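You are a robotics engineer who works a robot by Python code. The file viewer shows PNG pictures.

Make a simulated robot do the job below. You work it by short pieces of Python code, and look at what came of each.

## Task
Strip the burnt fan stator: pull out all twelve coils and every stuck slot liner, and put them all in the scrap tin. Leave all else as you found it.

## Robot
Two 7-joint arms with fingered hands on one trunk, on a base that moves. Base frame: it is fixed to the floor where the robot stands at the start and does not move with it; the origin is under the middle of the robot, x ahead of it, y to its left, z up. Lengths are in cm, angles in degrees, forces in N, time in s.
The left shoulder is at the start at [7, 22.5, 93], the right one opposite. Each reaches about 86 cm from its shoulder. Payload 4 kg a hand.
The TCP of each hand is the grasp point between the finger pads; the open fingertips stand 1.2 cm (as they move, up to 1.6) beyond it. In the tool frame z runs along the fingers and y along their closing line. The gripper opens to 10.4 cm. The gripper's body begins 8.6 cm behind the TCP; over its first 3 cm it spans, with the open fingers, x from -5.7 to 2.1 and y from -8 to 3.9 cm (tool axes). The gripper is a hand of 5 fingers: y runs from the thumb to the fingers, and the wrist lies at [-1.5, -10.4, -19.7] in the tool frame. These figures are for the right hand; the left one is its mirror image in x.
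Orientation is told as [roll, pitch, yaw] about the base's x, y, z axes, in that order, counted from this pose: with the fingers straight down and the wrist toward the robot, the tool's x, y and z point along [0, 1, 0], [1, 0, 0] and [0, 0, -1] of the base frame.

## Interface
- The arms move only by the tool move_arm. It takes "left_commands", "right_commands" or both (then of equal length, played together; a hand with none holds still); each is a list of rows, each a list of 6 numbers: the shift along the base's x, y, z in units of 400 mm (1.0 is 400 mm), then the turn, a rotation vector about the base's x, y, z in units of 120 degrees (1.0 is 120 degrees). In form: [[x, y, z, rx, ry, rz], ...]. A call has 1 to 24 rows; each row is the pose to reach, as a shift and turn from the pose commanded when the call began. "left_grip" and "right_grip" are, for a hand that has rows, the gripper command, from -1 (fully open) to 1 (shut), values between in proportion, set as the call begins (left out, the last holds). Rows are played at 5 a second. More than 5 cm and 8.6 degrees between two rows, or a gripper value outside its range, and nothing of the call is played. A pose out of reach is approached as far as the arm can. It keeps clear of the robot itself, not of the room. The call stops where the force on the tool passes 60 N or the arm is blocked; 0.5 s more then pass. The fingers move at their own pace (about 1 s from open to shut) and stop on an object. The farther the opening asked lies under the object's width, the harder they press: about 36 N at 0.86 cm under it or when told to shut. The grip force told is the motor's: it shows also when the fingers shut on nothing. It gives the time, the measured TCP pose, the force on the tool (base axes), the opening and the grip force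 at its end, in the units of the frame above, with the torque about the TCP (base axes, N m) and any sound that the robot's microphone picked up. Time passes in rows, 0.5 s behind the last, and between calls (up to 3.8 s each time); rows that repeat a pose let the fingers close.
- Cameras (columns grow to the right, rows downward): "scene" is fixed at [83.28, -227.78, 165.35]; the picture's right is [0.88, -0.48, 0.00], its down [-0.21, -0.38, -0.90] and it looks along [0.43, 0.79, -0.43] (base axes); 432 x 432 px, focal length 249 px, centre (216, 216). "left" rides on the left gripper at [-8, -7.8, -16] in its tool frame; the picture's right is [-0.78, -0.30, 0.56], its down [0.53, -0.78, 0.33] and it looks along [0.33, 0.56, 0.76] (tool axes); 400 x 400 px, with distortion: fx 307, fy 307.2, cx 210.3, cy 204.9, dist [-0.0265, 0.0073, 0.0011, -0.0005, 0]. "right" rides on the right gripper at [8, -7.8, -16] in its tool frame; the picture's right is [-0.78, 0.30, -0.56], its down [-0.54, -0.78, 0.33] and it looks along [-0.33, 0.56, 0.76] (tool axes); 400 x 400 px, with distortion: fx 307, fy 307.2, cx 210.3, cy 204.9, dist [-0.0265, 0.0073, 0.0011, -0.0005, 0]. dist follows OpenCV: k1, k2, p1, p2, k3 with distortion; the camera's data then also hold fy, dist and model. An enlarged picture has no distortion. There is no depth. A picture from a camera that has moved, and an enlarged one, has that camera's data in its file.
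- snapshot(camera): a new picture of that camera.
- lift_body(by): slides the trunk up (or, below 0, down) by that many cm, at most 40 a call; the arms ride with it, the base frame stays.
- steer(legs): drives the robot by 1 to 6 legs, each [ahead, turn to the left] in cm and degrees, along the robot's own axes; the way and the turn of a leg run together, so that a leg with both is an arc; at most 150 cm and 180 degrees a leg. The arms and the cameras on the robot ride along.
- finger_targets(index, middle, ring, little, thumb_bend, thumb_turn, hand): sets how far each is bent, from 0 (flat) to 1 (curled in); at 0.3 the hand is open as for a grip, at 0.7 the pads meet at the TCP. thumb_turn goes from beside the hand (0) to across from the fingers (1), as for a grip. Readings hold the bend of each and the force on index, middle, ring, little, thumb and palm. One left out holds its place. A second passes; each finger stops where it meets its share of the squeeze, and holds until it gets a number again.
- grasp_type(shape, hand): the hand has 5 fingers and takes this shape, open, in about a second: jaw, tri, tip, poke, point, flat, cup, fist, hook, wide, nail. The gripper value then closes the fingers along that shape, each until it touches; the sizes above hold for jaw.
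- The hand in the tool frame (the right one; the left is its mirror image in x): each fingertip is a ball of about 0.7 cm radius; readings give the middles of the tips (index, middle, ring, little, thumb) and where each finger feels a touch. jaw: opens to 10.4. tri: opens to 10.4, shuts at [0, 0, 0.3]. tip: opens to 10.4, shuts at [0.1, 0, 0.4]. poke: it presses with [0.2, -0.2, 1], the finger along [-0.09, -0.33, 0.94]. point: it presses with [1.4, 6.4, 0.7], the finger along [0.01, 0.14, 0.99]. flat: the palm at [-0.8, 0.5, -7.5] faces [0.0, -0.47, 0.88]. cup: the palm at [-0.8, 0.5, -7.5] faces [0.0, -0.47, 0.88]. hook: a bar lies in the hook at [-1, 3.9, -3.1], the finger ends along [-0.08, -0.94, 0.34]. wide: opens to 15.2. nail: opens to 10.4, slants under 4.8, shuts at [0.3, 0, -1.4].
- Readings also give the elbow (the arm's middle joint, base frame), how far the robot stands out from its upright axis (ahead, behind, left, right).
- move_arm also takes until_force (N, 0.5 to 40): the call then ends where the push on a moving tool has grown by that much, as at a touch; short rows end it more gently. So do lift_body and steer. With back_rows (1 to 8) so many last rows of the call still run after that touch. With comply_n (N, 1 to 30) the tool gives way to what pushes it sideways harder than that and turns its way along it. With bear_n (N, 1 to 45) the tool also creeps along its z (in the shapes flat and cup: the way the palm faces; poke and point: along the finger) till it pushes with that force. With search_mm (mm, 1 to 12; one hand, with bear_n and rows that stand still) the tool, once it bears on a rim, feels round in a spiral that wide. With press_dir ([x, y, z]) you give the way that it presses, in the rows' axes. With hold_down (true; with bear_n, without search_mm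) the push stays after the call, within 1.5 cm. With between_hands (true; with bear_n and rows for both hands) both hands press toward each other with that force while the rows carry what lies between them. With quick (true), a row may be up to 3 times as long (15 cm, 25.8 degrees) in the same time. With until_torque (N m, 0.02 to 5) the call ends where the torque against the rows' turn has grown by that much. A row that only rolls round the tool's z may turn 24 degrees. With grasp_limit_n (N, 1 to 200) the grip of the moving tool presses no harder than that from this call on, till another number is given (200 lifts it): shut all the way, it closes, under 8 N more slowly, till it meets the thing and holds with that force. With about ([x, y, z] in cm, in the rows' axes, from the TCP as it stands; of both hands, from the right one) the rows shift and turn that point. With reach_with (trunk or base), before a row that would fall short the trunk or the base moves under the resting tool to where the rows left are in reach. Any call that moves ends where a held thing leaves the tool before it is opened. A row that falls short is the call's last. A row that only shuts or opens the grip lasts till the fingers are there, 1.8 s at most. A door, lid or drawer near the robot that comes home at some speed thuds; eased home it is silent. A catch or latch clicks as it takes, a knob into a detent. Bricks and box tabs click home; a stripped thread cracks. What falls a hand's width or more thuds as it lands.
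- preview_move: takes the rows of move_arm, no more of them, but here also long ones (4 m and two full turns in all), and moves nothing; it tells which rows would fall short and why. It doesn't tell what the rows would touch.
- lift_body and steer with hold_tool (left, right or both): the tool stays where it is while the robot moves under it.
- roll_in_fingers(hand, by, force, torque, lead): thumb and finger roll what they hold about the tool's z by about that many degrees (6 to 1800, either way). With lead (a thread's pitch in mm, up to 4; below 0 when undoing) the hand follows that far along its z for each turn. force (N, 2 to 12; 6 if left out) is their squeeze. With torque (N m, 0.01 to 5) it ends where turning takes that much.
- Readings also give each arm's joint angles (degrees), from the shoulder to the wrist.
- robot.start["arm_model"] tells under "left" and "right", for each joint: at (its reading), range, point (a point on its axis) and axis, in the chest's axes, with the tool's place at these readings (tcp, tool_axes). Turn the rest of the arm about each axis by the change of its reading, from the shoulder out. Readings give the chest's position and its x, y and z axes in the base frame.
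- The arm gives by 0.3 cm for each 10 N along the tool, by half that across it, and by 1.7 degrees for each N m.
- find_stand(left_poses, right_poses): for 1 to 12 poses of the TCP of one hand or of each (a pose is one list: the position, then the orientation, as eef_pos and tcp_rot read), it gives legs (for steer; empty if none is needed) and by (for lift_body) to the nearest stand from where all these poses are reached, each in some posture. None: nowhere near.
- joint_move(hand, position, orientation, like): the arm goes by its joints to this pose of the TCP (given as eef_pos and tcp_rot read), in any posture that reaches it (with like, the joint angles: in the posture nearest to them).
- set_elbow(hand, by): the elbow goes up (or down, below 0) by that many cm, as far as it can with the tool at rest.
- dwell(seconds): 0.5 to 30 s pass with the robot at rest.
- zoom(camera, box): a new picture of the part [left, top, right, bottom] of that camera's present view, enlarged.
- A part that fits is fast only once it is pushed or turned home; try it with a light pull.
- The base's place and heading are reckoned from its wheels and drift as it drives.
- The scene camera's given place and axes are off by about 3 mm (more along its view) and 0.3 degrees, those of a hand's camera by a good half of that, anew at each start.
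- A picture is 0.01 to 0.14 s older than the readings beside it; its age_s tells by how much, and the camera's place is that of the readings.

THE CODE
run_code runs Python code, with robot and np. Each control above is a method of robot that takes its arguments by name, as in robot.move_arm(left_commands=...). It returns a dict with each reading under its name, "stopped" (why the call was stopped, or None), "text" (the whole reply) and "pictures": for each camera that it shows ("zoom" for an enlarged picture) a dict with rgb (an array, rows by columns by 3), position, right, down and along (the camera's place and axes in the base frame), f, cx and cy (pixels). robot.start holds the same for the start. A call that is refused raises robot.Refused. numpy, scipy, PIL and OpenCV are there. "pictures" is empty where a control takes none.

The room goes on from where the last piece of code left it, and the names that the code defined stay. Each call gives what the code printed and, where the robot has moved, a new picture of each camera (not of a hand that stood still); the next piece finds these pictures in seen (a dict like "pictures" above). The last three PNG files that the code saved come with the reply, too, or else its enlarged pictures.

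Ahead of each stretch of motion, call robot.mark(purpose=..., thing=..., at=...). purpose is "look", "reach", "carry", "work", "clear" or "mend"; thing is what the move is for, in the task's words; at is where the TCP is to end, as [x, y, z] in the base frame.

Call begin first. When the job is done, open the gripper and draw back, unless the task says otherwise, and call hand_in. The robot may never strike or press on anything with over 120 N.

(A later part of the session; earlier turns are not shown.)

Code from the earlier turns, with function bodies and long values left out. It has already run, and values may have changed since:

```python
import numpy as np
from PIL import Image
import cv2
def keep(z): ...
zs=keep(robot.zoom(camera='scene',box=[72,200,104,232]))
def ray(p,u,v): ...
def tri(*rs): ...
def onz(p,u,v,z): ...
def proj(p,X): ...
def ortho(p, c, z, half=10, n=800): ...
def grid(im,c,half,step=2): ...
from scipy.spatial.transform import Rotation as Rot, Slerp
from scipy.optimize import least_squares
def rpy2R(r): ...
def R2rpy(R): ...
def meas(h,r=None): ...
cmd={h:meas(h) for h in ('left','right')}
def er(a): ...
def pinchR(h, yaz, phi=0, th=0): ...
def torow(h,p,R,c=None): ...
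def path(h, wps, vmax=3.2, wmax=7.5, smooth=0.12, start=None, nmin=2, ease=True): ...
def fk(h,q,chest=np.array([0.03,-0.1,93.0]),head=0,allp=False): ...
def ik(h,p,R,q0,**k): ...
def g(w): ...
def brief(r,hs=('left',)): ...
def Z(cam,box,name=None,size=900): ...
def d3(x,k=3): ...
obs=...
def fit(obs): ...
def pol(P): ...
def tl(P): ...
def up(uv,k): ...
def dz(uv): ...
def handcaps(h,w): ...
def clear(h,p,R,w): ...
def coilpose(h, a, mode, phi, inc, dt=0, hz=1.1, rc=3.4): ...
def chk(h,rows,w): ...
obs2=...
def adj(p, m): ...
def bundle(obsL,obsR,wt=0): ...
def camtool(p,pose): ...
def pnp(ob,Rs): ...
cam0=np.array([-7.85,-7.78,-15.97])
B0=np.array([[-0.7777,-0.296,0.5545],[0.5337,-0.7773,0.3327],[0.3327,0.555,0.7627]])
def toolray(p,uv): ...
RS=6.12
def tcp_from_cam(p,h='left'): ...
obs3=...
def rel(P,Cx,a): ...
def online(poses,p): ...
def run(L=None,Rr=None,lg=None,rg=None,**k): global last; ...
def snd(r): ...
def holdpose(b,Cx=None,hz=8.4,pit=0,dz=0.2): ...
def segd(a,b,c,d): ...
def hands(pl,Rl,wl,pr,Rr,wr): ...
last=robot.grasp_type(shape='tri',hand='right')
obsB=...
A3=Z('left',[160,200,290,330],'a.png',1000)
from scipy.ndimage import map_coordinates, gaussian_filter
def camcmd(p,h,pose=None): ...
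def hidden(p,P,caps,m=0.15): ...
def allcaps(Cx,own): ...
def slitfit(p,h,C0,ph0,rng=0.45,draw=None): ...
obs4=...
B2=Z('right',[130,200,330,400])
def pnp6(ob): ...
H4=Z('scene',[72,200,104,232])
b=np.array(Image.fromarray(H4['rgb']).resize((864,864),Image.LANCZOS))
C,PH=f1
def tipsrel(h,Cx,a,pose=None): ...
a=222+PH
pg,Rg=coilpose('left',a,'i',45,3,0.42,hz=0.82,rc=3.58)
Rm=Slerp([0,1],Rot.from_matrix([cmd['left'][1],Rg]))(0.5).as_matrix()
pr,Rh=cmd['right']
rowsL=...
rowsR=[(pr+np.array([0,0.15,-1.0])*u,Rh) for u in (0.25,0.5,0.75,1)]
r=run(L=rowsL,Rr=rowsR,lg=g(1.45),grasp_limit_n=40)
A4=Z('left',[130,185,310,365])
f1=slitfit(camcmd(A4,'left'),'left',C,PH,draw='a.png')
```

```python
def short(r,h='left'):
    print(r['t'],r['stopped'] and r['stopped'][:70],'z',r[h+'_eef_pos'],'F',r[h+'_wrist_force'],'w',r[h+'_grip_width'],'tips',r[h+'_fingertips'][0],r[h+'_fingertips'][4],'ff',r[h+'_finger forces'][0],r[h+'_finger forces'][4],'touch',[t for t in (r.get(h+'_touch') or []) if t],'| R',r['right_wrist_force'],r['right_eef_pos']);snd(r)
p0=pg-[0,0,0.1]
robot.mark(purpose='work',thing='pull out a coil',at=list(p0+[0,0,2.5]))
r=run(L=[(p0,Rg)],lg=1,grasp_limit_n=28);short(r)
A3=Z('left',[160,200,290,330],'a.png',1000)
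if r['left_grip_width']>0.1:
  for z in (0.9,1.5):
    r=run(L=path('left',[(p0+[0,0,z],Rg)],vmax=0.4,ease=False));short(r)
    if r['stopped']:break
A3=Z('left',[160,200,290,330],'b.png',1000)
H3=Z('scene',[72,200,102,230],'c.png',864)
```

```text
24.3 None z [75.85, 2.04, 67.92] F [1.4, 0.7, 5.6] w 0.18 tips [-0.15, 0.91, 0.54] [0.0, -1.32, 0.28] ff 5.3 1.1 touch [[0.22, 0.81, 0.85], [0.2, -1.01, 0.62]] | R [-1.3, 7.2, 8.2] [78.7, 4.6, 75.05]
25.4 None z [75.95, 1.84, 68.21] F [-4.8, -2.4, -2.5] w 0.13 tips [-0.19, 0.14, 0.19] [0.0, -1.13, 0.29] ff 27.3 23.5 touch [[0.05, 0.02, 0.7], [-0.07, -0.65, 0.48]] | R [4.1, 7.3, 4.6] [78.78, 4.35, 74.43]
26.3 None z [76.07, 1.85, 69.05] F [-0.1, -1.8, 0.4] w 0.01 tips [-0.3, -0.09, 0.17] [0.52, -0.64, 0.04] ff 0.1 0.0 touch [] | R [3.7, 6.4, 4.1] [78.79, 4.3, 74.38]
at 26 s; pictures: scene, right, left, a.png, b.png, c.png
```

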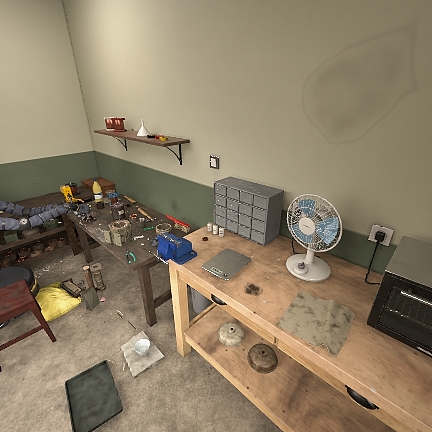

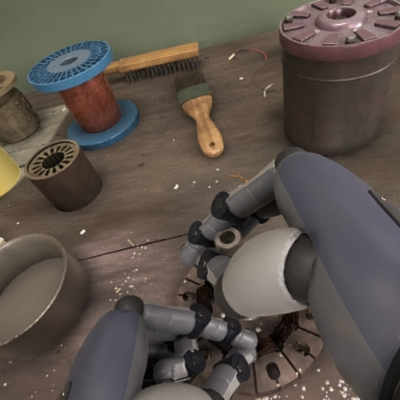

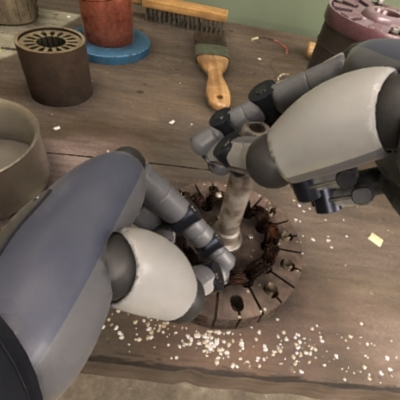

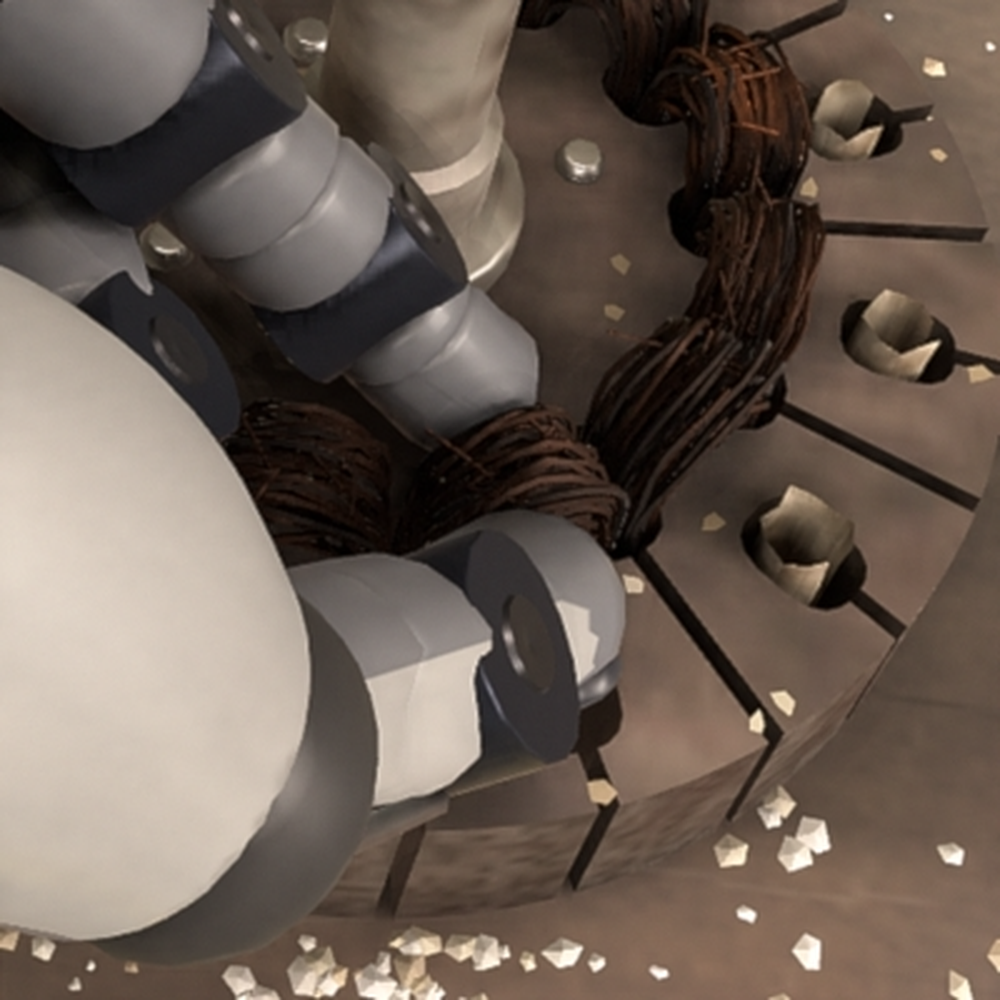

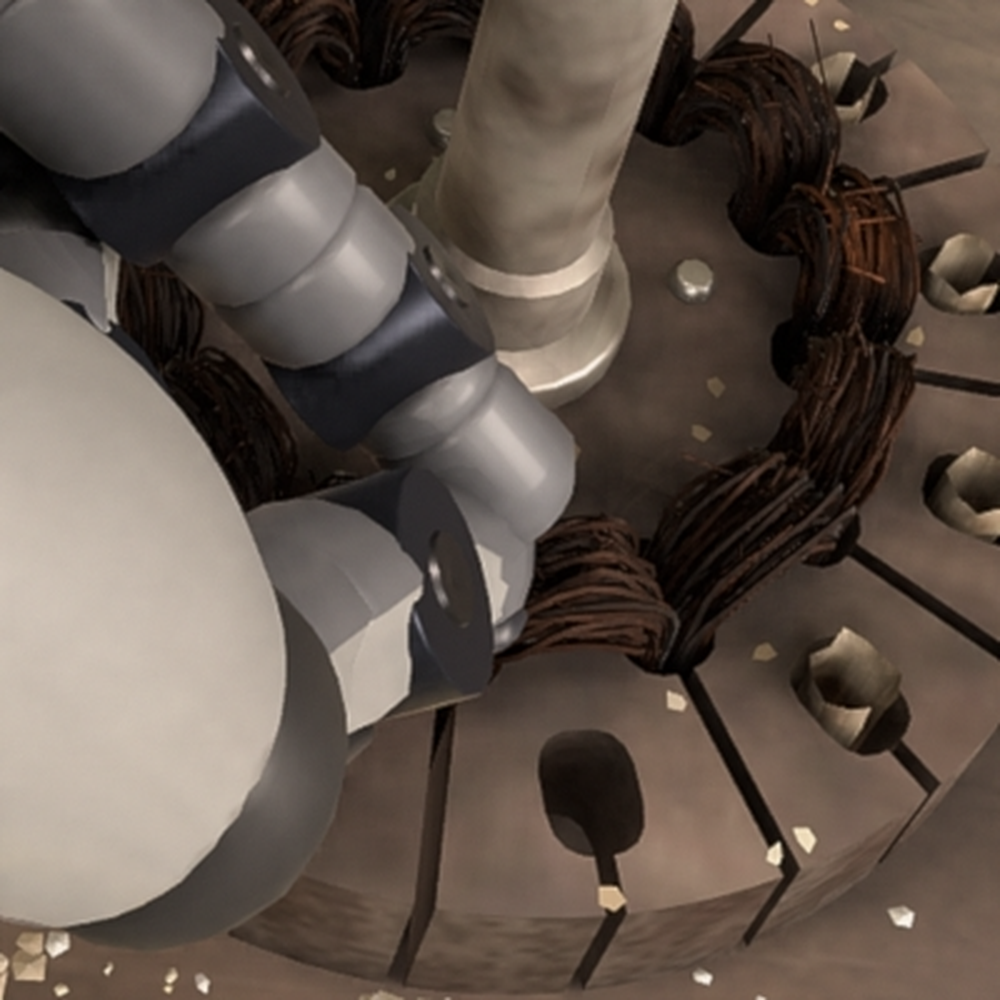

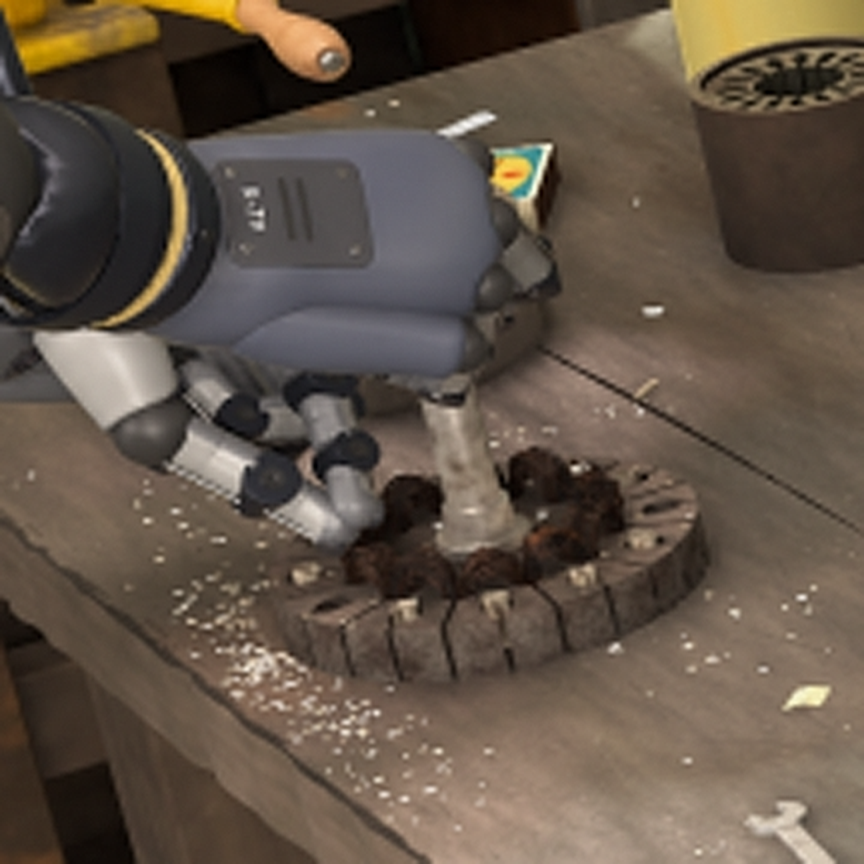

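```python
r=last=robot.dwell(seconds=0.5);brief(r,('left','right'));print(r.get('right_touch'),cmd['right'][0],cmd['left'][0])
H3=Z('scene',[72,200,102,230],'c.png',864)
A4=Z('left',[140,90,390,340],'a.png',1100);B2=Z('right',[150,190,360,400],'b.png',1000)
A4=Z('left',[130,165,330,365]);f1=slitfit(camcmd(A4,'left'),'left',C+[0.3,-0.9,0],PH,rng=0.6)
```

```text
t 26.8 stopped None
left [76.06, 1.85, 69.06] [-45.2, -3.0, 39.5] F [-1.5, -2.2, 2.8] T [-0.01, -0.01, 0.0] w 0.01 gf 27.6
  tips [[-0.3, -0.09, 0.17], [0.83, -0.27, -5.83], [2.5, -0.49, -6.61], [3.69, -0.65, -7.07], [0.52, -0.64, 0.04]] bend [0.72, 1.0, 1.0, 1.0, 0.69, 1.0] ff [0.0, 0.1, 0.0, 0.1, 0.1, 0.1] q [52.4, 6.4, -44.2, 70.3, 2.4, -60.6, 98.9]
right [78.79, 4.3, 74.38] [47.9, -0.5, -4.4] F [3.4, 7.3, 3.5] T [-0.1, 0.16, 0.1] w 0.08 gf 36.3
  tips [[0.93, 0.14, 0.2], [-0.88, 0.48, 0.21], [-2.51, -0.52, -6.5], [-3.78, -0.58, -7.05], [-0.06, 0.32, -0.22]] bend [0.72, 0.71, 1.0, 1.0, 0.71, 1.0] ff [8.9, 0.0, 0.0, 0.0, 1.8, 0.0] q [70.8, 2.1, -46.0, 38.4, -117.1, 42.8, -141.1]
[[0.88, 1.15, -2.59], None, None, None, [-0.15, -0.22, -2.24]] [78.94  4.3  74.46] [76.01072896  1.95575104 69.05302545]
few slits 4
at 27 s; pictures: scene, c.png, a.png, b.png
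```

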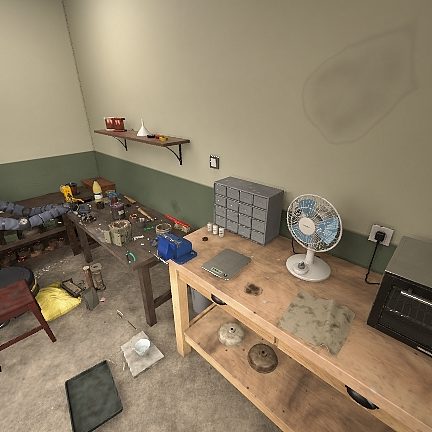

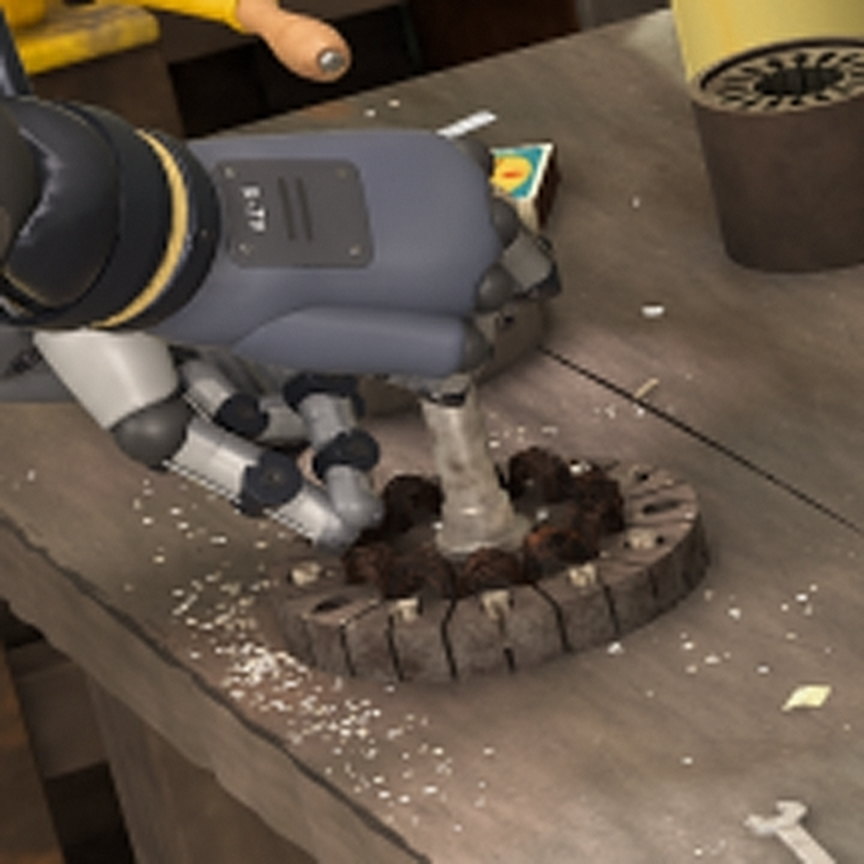

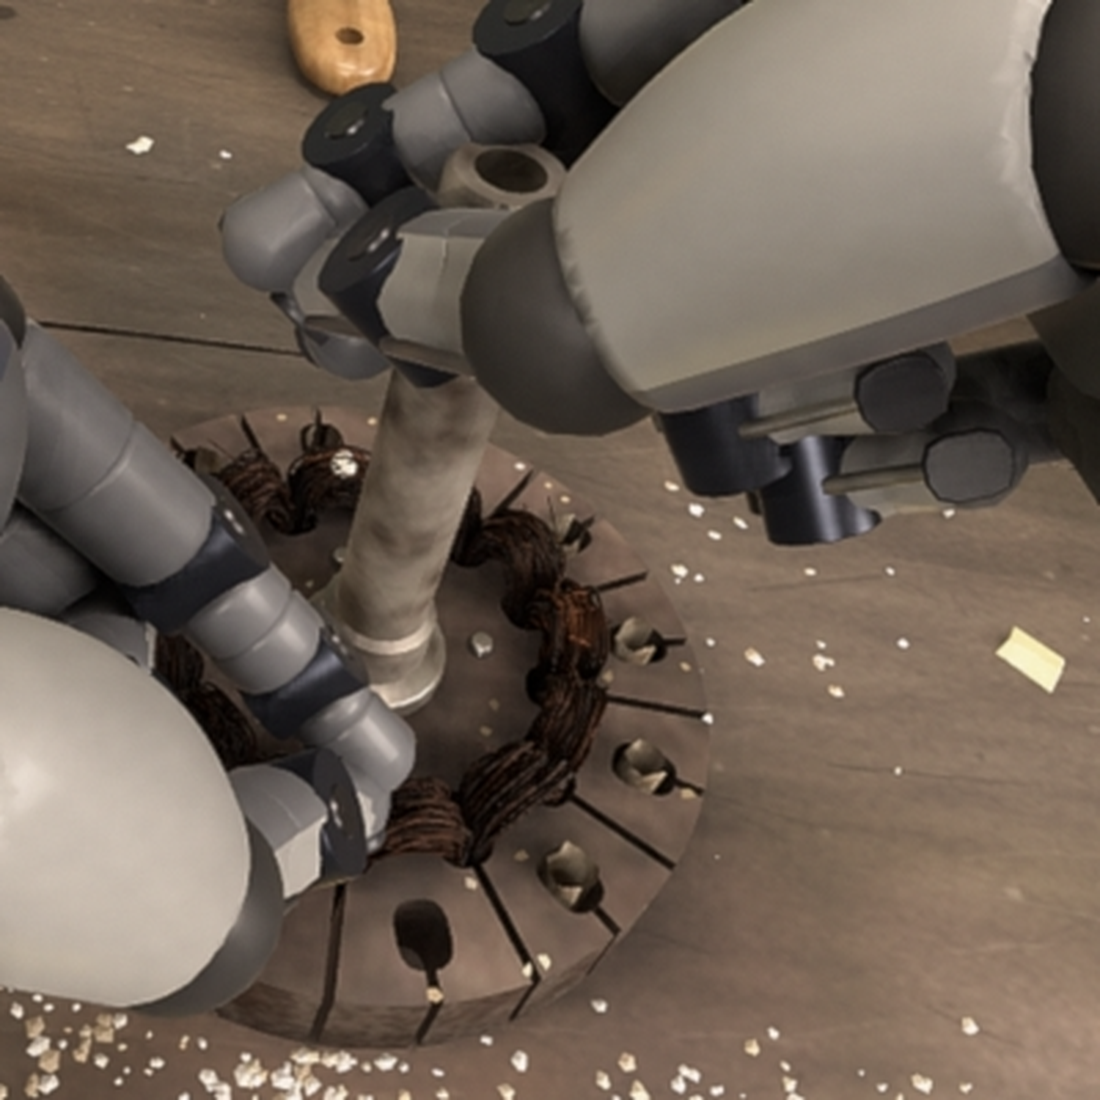

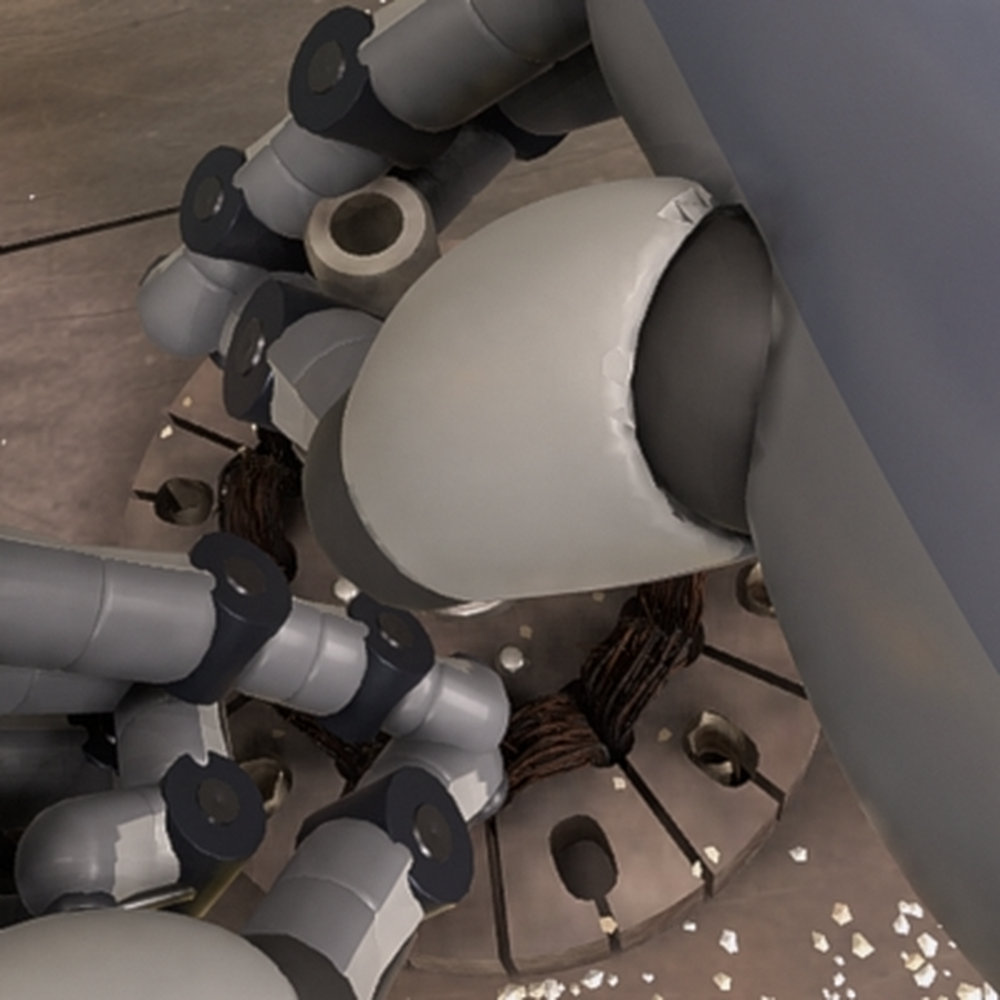

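```python
A5=Z('left',[140,90,390,340])
obs5=[(camcmd(A5,'left'),a,d3(uv,2.75)) for a,uv in {222:(436,1003),237:(536,985),252:(618,932),267:(675,865),282:(700,790),297:(703,716),312:(684,642),327:(647,576),342:(592,519),357:(530,471),42:(318,410),57:(243,415),72:(171,438)}.items()]
x,e=pnp(obs5,RS);print(x,e,pnp6(obs5))
C=np.array([x[0],x[1],66.55]);PH=x[3]
f1=slitfit(camcmd(A4,'left'),'left',C,PH)
B2=Z('right',[150,190,360,400]);print('top by right',onz(camcmd(B2,'right'),*d3((369,222),2.5),76.7))
```

```text
[ 79.63   2.37  66.39 -11.75] 1.04 (array([ 79.69,   2.36,  66.31, -11.5 ,   0.54,  -0.49]), 1.0)
fit [ 79.55   2.38 -11.9 ] n 13 inl 13 sd [0.02 0.02 0.15]
top by right [79.403809    2.43758526 76.7       ]
at 27 s; pictures: 094_zoom.png, 095_zoom.png
```

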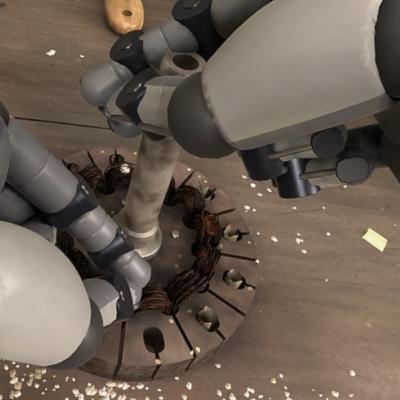

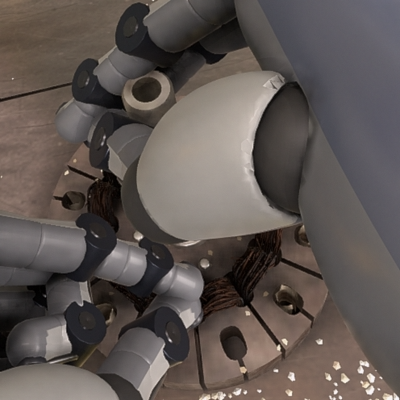

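```python
C,PH=f1
CR=np.array([79.38,2.40,66.6]);PIT=35;BH=266
ph,Rh=holdpose(BH,CR,pit=PIT,hz=8.8,dz=0.6)
a=222+PH
pg,Rg=coilpose('left',a,'i',45,5,0.35,hz=0.85,rc=3.55)
hov=pg+0.3*er(a)+[0,0,2.0]
print(hands(hov,Rg,1.5,ph,Rh,3.3),robot.preview_move(right_commands=[torow('right',ph,Rh)])['text'][:200])
robot.mark(purpose='mend',thing='grip the shaft and the coil anew',at=list(ph))
pr=cmd['right']
r=run(L=[(cmd['left'][0]+[0,0,0.5],cmd['left'][1])]+path('left',[(hov,Rg)],vmax=0.6,wmax=4,start=(cmd['left'][0]+[0,0,0.5],cmd['left'][1])),Rr=[(pr[0]+[0,0,0.15],pr[1])]+path('right',[(ph,Rh)],vmax=0.8,wmax=3,start=(pr[0]+[0,0,0.15],pr[1])),lg=g(1.5),rg=g(3.0));brief(r,('left','right'))
A4=Z('left',[130,165,330,365]);f1=slitfit(camcmd(A4,'left'),'left',C,PH,draw='a.png')
B2=Z('right',[150,190,290,330],'b.png',1000)
```

```text
(np.float64(1.5), 3, 5) every row is in reach
right fingertips at the last pose, as now bent (base frame): [[79.5, 2.3, 76.0], [79.9, 1.2, 74.5], [78.4, -5.1, 77.0], [78.2, -6.2, 76.3], [79.7, 1.4, 75.5]]
t 28.5 stopped None
left [75.91, 1.05, 69.47] [-45.0, -4.8, 30.1] F [-0.1, -0.2, 0.2] T [0.0, -0.01, 0.02] w 1.37 gf 0.0
  tips [[-0.11, 1.4, 0.38], [0.9, -0.37, -4.8], [2.53, -0.67, -5.51], [3.73, -0.83, -6.13], [-0.02, -1.61, 0.28]] bend [0.63, 0.93, 0.95, 0.96, 0.65, 1.0] ff [0.0, 0.1, 0.0, 0.1, 0.1, 0.0] q [53.6, 9.4, -46.0, 70.5, 11.6, -53.9, 89.9]
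right [79.4, 1.71, 75.42] [54.7, 0.2, -4.1] F [0.0, -0.6, 0.2] T [0.05, -0.03, 0.0] w 2.96 gf 0.1
  tips [[0.86, 2.16, 0.36], [-0.81, 2.25, 0.45], [-2.51, -0.74, -5.62], [-3.66, -0.82, -6.18], [0.02, -2.39, 0.29]] bend [0.58, 0.59, 0.96, 0.96, 0.59, 1.0] ff [0.0, 0.0, 0.1, 0.0, 0.1, 0.1] q [68.8, 5.0, -41.0, 38.9, -109.1, 42.4, -147.8]
fit [ 79.82   2.19 -12.4 ] n 13 inl 13 sd [0.02 0.02 0.21]
at 28 s; pictures: scene, right, left, a.png, b.png
```

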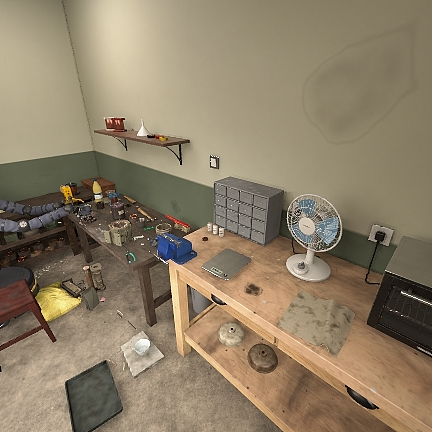

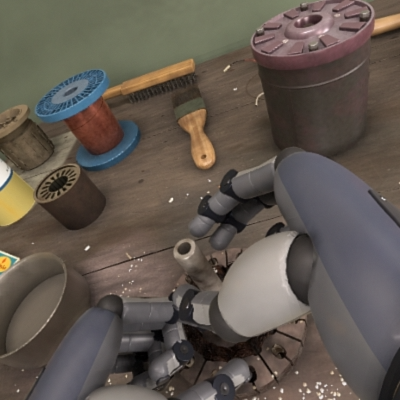

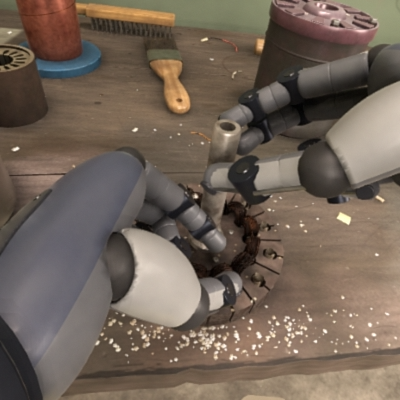

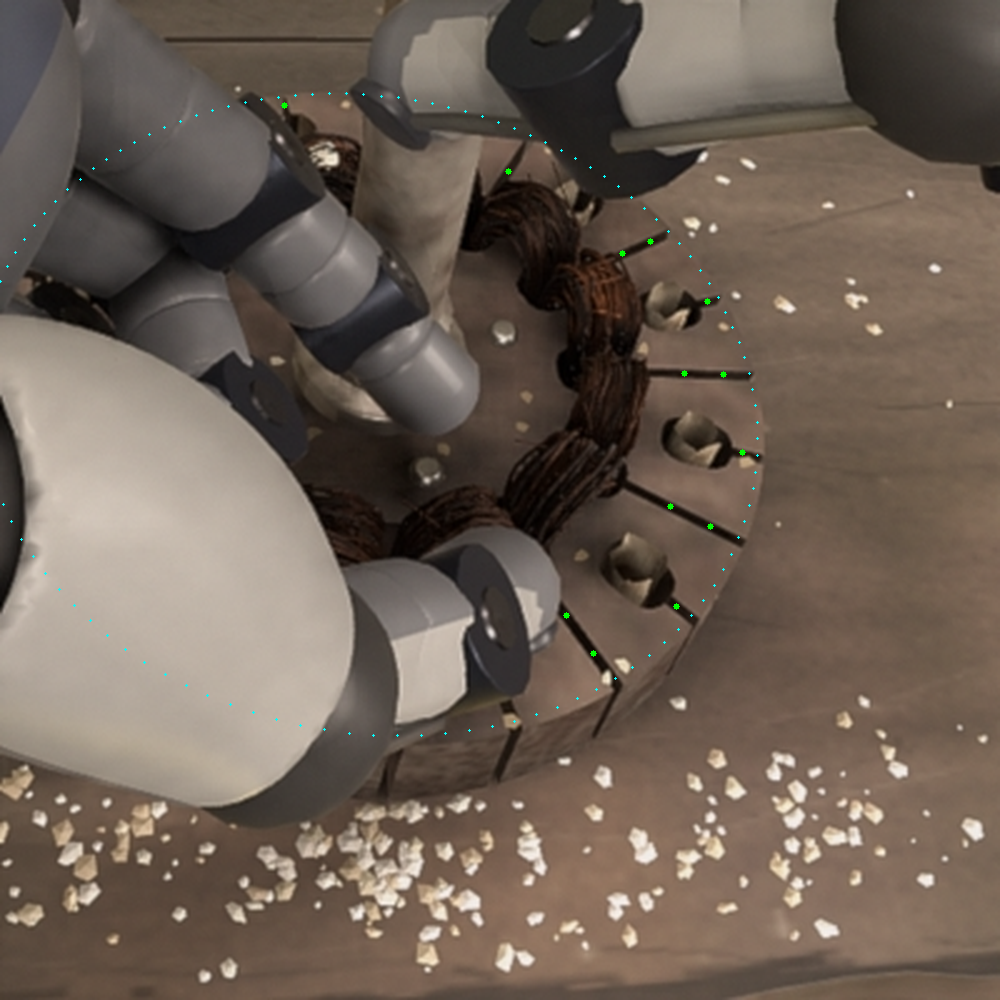

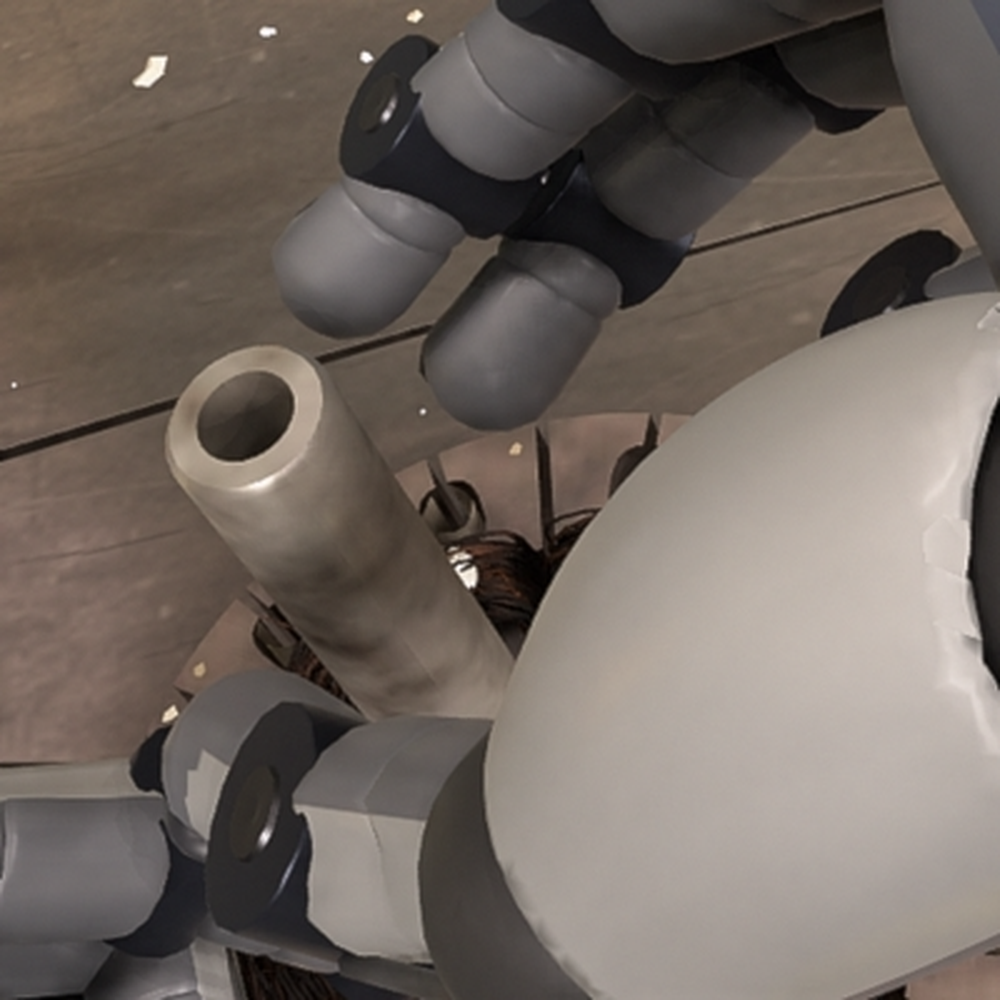

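```python
C,PH=f1
def shaft_in_tool(pic,uv,ztop=76.7):
    P=onz(camcmd(pic,'right'),*uv,ztop);pr,R=cmd['right']
    Pg=P.copy();Pg[2]=(pr+R@[0,0,.35])[2]
    return P,((Pg-pr)@R).round(2)
print(shaft_in_tool(B2,d3((245,415),2.5)),shaft_in_tool(B2,d3((245,415),2.5),76.9),cmd['right'][0],tcp_from_cam(B2,'right')[0])
A6=Z('left',[180,80,300,200],'a.png',1000)
P,R=meas('right');print([ (P+R@t).round(2) for t in np.array(last['right_fingertips'])[[0,1,4]]])
```

```text
(array([79.60937398,  2.91180053, 76.7       ]), array([0.42, 0.19, 0.95])) (array([79.49152692,  2.78856065, 76.9       ]), array([0.34, 0.08, 0.84])) [79.34571531  1.90970602 75.74414586] [79.37116419  1.56563182 75.49871723]
[array([81.61,  2.34, 75.91]), array([81.63,  1.45, 74.49]), array([77.03,  2.13, 75.28])]
at 28 s; pictures: a.png
```

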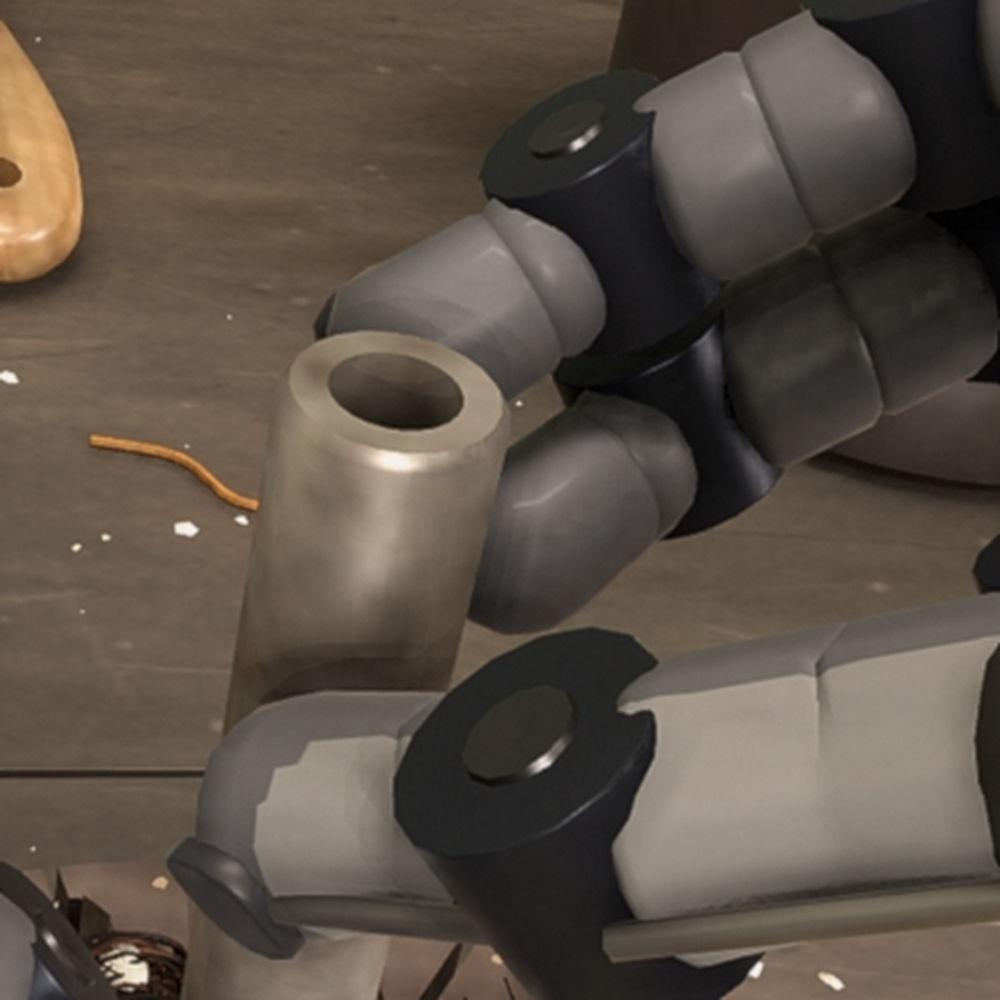

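```python
pr,Rh=cmd['right'];pr=pr-0.42*er(BH)
r=run(Rr=[(pr+0.15*er(BH),Rh),(pr,Rh),(pr,Rh)]);short(r,'right')
r=run(Rr=[(pr,Rh)],rg=1,grasp_limit_n=20);brief(r,('right',));print(r.get('right_touch'))
r=run(Rr=[(pr-[0,0,z],Rh) for z in (0.3,0.6,0.8)]);brief(r,('right',));print(r.get('right_touch'))
A4=Z('left',[130,165,330,365]);f1=slitfit(camcmd(A4,'left'),'left',C,PH)
A6=Z('left',[180,80,300,200],'a.png',1000)
B2=Z('right',[150,190,290,330],'b.png',1000)
```

```text
29.3 None z [79.36, 2.02, 75.38] F [0.6, -0.1, 0.5] w 2.92 tips [0.86, 2.16, 0.36] [0.02, -2.39, 0.29] ff 0.0 0.0 touch [] | R [0.6, -0.1, 0.5] [79.36, 2.02, 75.38]
t 31.0 stopped None
right [79.32, 2.02, 75.33] [54.6, 0.3, -4.0] F [-1.7, 0.2, 0.3] T [-0.02, 0.01, 0.01] w 0.66 gf 20.2
  tips [[1.04, 0.98, 0.42], [-0.83, 1.09, 0.4], [-2.5, -0.71, -6.14], [-3.59, -0.77, -6.7], [0.07, -1.17, 0.22]] bend [0.67, 0.67, 0.99, 1.0, 0.67, 1.0] ff [9.8, 10.7, 0.1, 0.0, 21.5, 0.0] q [69.1, 4.5, -41.1, 38.2, -109.1, 42.3, -147.9]
[[0.76, 0.73, 0.22], [-0.76, 0.64, 0.49], None, None, [-0.02, -0.69, 0.22]]
t 32.0 stopped None
right [79.51, 1.87, 75.14] [55.0, -0.1, -4.2] F [-2.2, 0.9, 7.9] T [-0.02, 0.02, 0.05] w 0.66 gf 19.5
  tips [[1.0, 1.17, 0.44], [-0.83, 1.09, 0.4], [-2.52, -0.36, -6.54], [-3.7, -0.53, -7.02], [0.09, -1.24, 0.26]] bend [0.67, 0.67, 1.0, 1.0, 0.67, 1.0] ff [10.2, 10.4, 0.0, 0.0, 22.1, 0.1] q [68.8, 4.3, -40.9, 37.7, -108.5, 41.6, -149.0]
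[[0.91, 0.74, 0.13], [-0.7, 0.73, 0.45], None, None, [0.04, -0.66, 0.33]]
fit [ 79.75   2.28 -12.09] n 13 inl 13 sd [0.05 0.02 0.46]
at 32 s; pictures: scene, right, a.png, b.png
```

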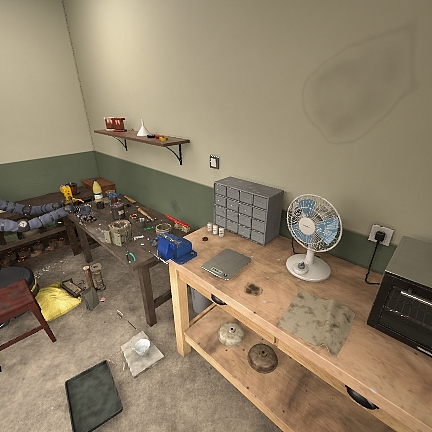

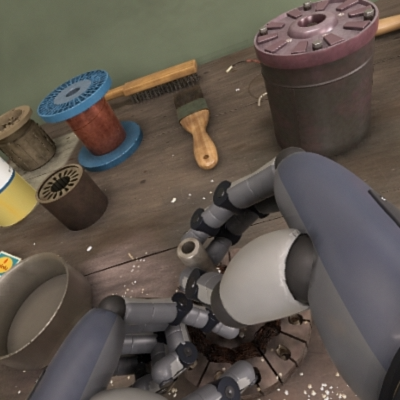

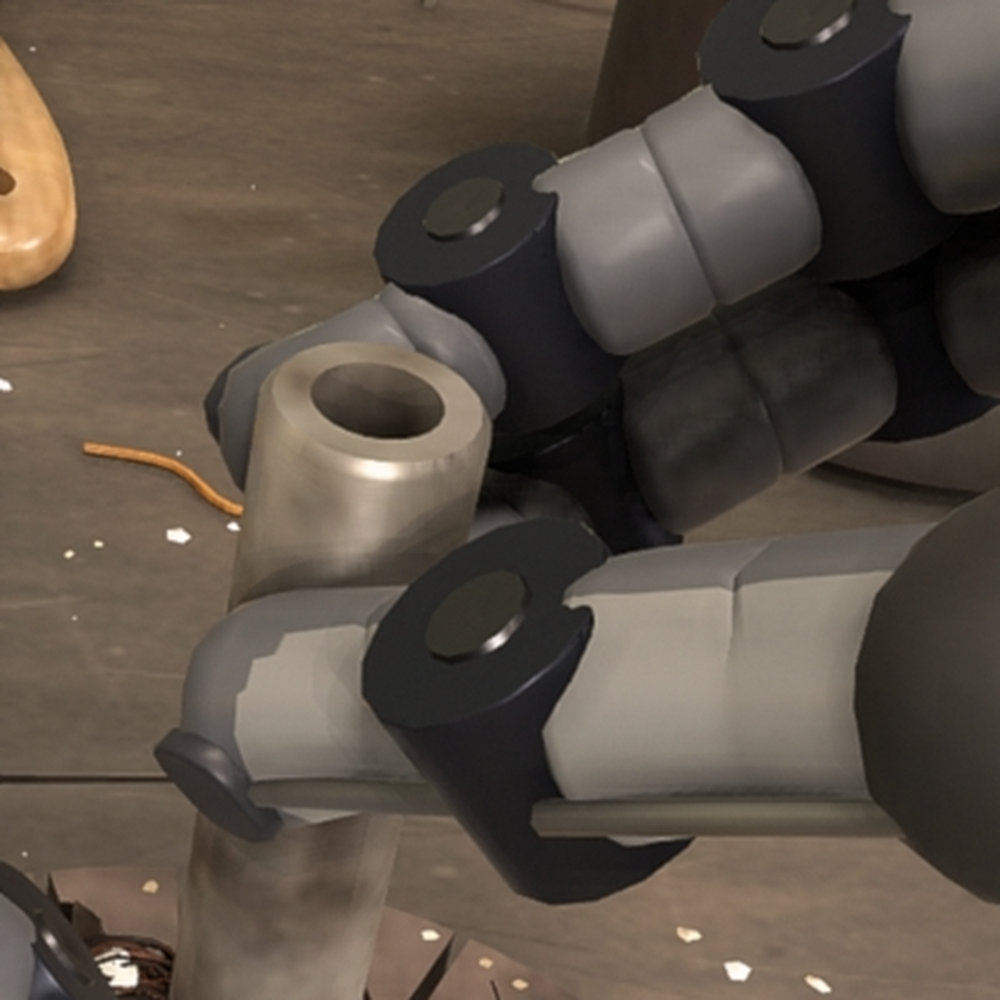

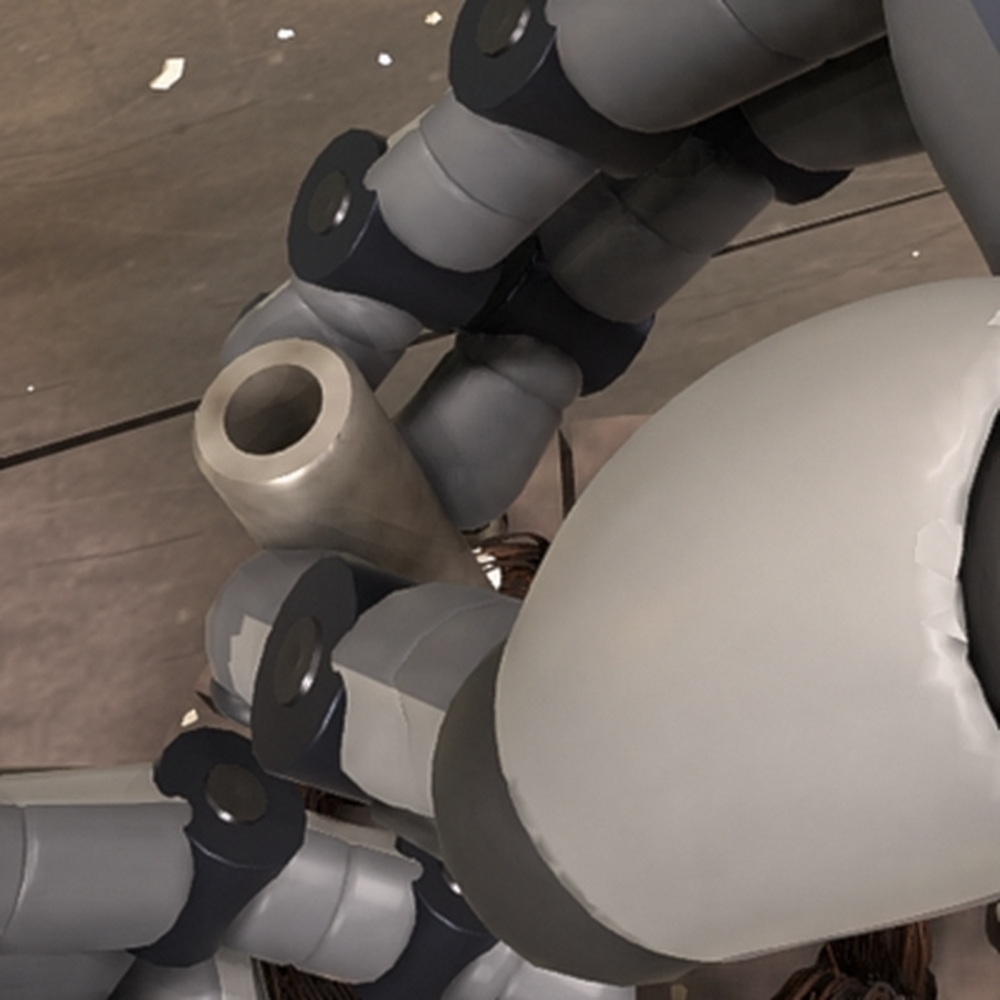

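```python
C,PH=f1;a=222+PH
pg,Rg=coilpose('left',a,'i',45,5,0.22,hz=0.85,rc=3.6)
pc,_=coilpose('left',a,'i',45,5,0.08,hz=0.85,rc=3.5)
pr,Rh=cmd['right']
rowsR=[(pr+np.array([-0.25,0,-0.3])*u,Rh) for u in (0.33,0.66,1)]
r=run(L=[(pg+[0,0,z],Rg) for z in (1.6,1.1,0.6,0.25,0,0)],Rr=rowsR);short(r)
A3=Z('left',[160,200,290,330],'a.png',1000)
r=run(L=[((pg+pc)/2,Rg),(pc,Rg),(pc,Rg),(pc,Rg)],lg=1,grasp_limit_n=16);short(r)
A3=Z('left',[160,200,290,330],'b.png',1000)
A4=Z('left',[130,165,330,365]);f2=slitfit(camcmd(A4,'left'),'left',C,PH);print(tipsrel('left',f2[0],222+f2[1]),cmd['left'][0])
```

```text
33.3 None z [76.29, 0.77, 67.86] F [-2.2, 0.0, 2.1] w 1.4 tips [0.05, 1.42, 0.35] [-0.02, -1.61, 0.28] ff 0.8 3.1 touch [[-0.04, 2.94, -1.87], [0.12, -1.8, 1.2]] | R [2.3, 1.2, 9.5] [79.28, 1.91, 75.18]
34.6 None z [76.31, 0.74, 67.88] F [-5.2, 2.5, 4.0] w 0.36 tips [-0.2, 0.67, 0.39] [-0.04, -1.05, 0.31] ff 13.6 21.6 touch [[-0.13, 0.27, 0.38], [0.14, -0.79, 0.57]] | R [2.9, -0.3, 9.4] [79.25, 1.89, 75.17]
fit [ 79.7    2.19 -12.37] n 12 inl 12 sd [0.05 0.02 0.45]
[array([2.75, 0.06, 1.01]), array([ 4.46, -0.1 ,  0.8 ])] [76.53944946  0.7982335  67.63245729]
at 35 s; pictures: scene, left, a.png, b.png
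```

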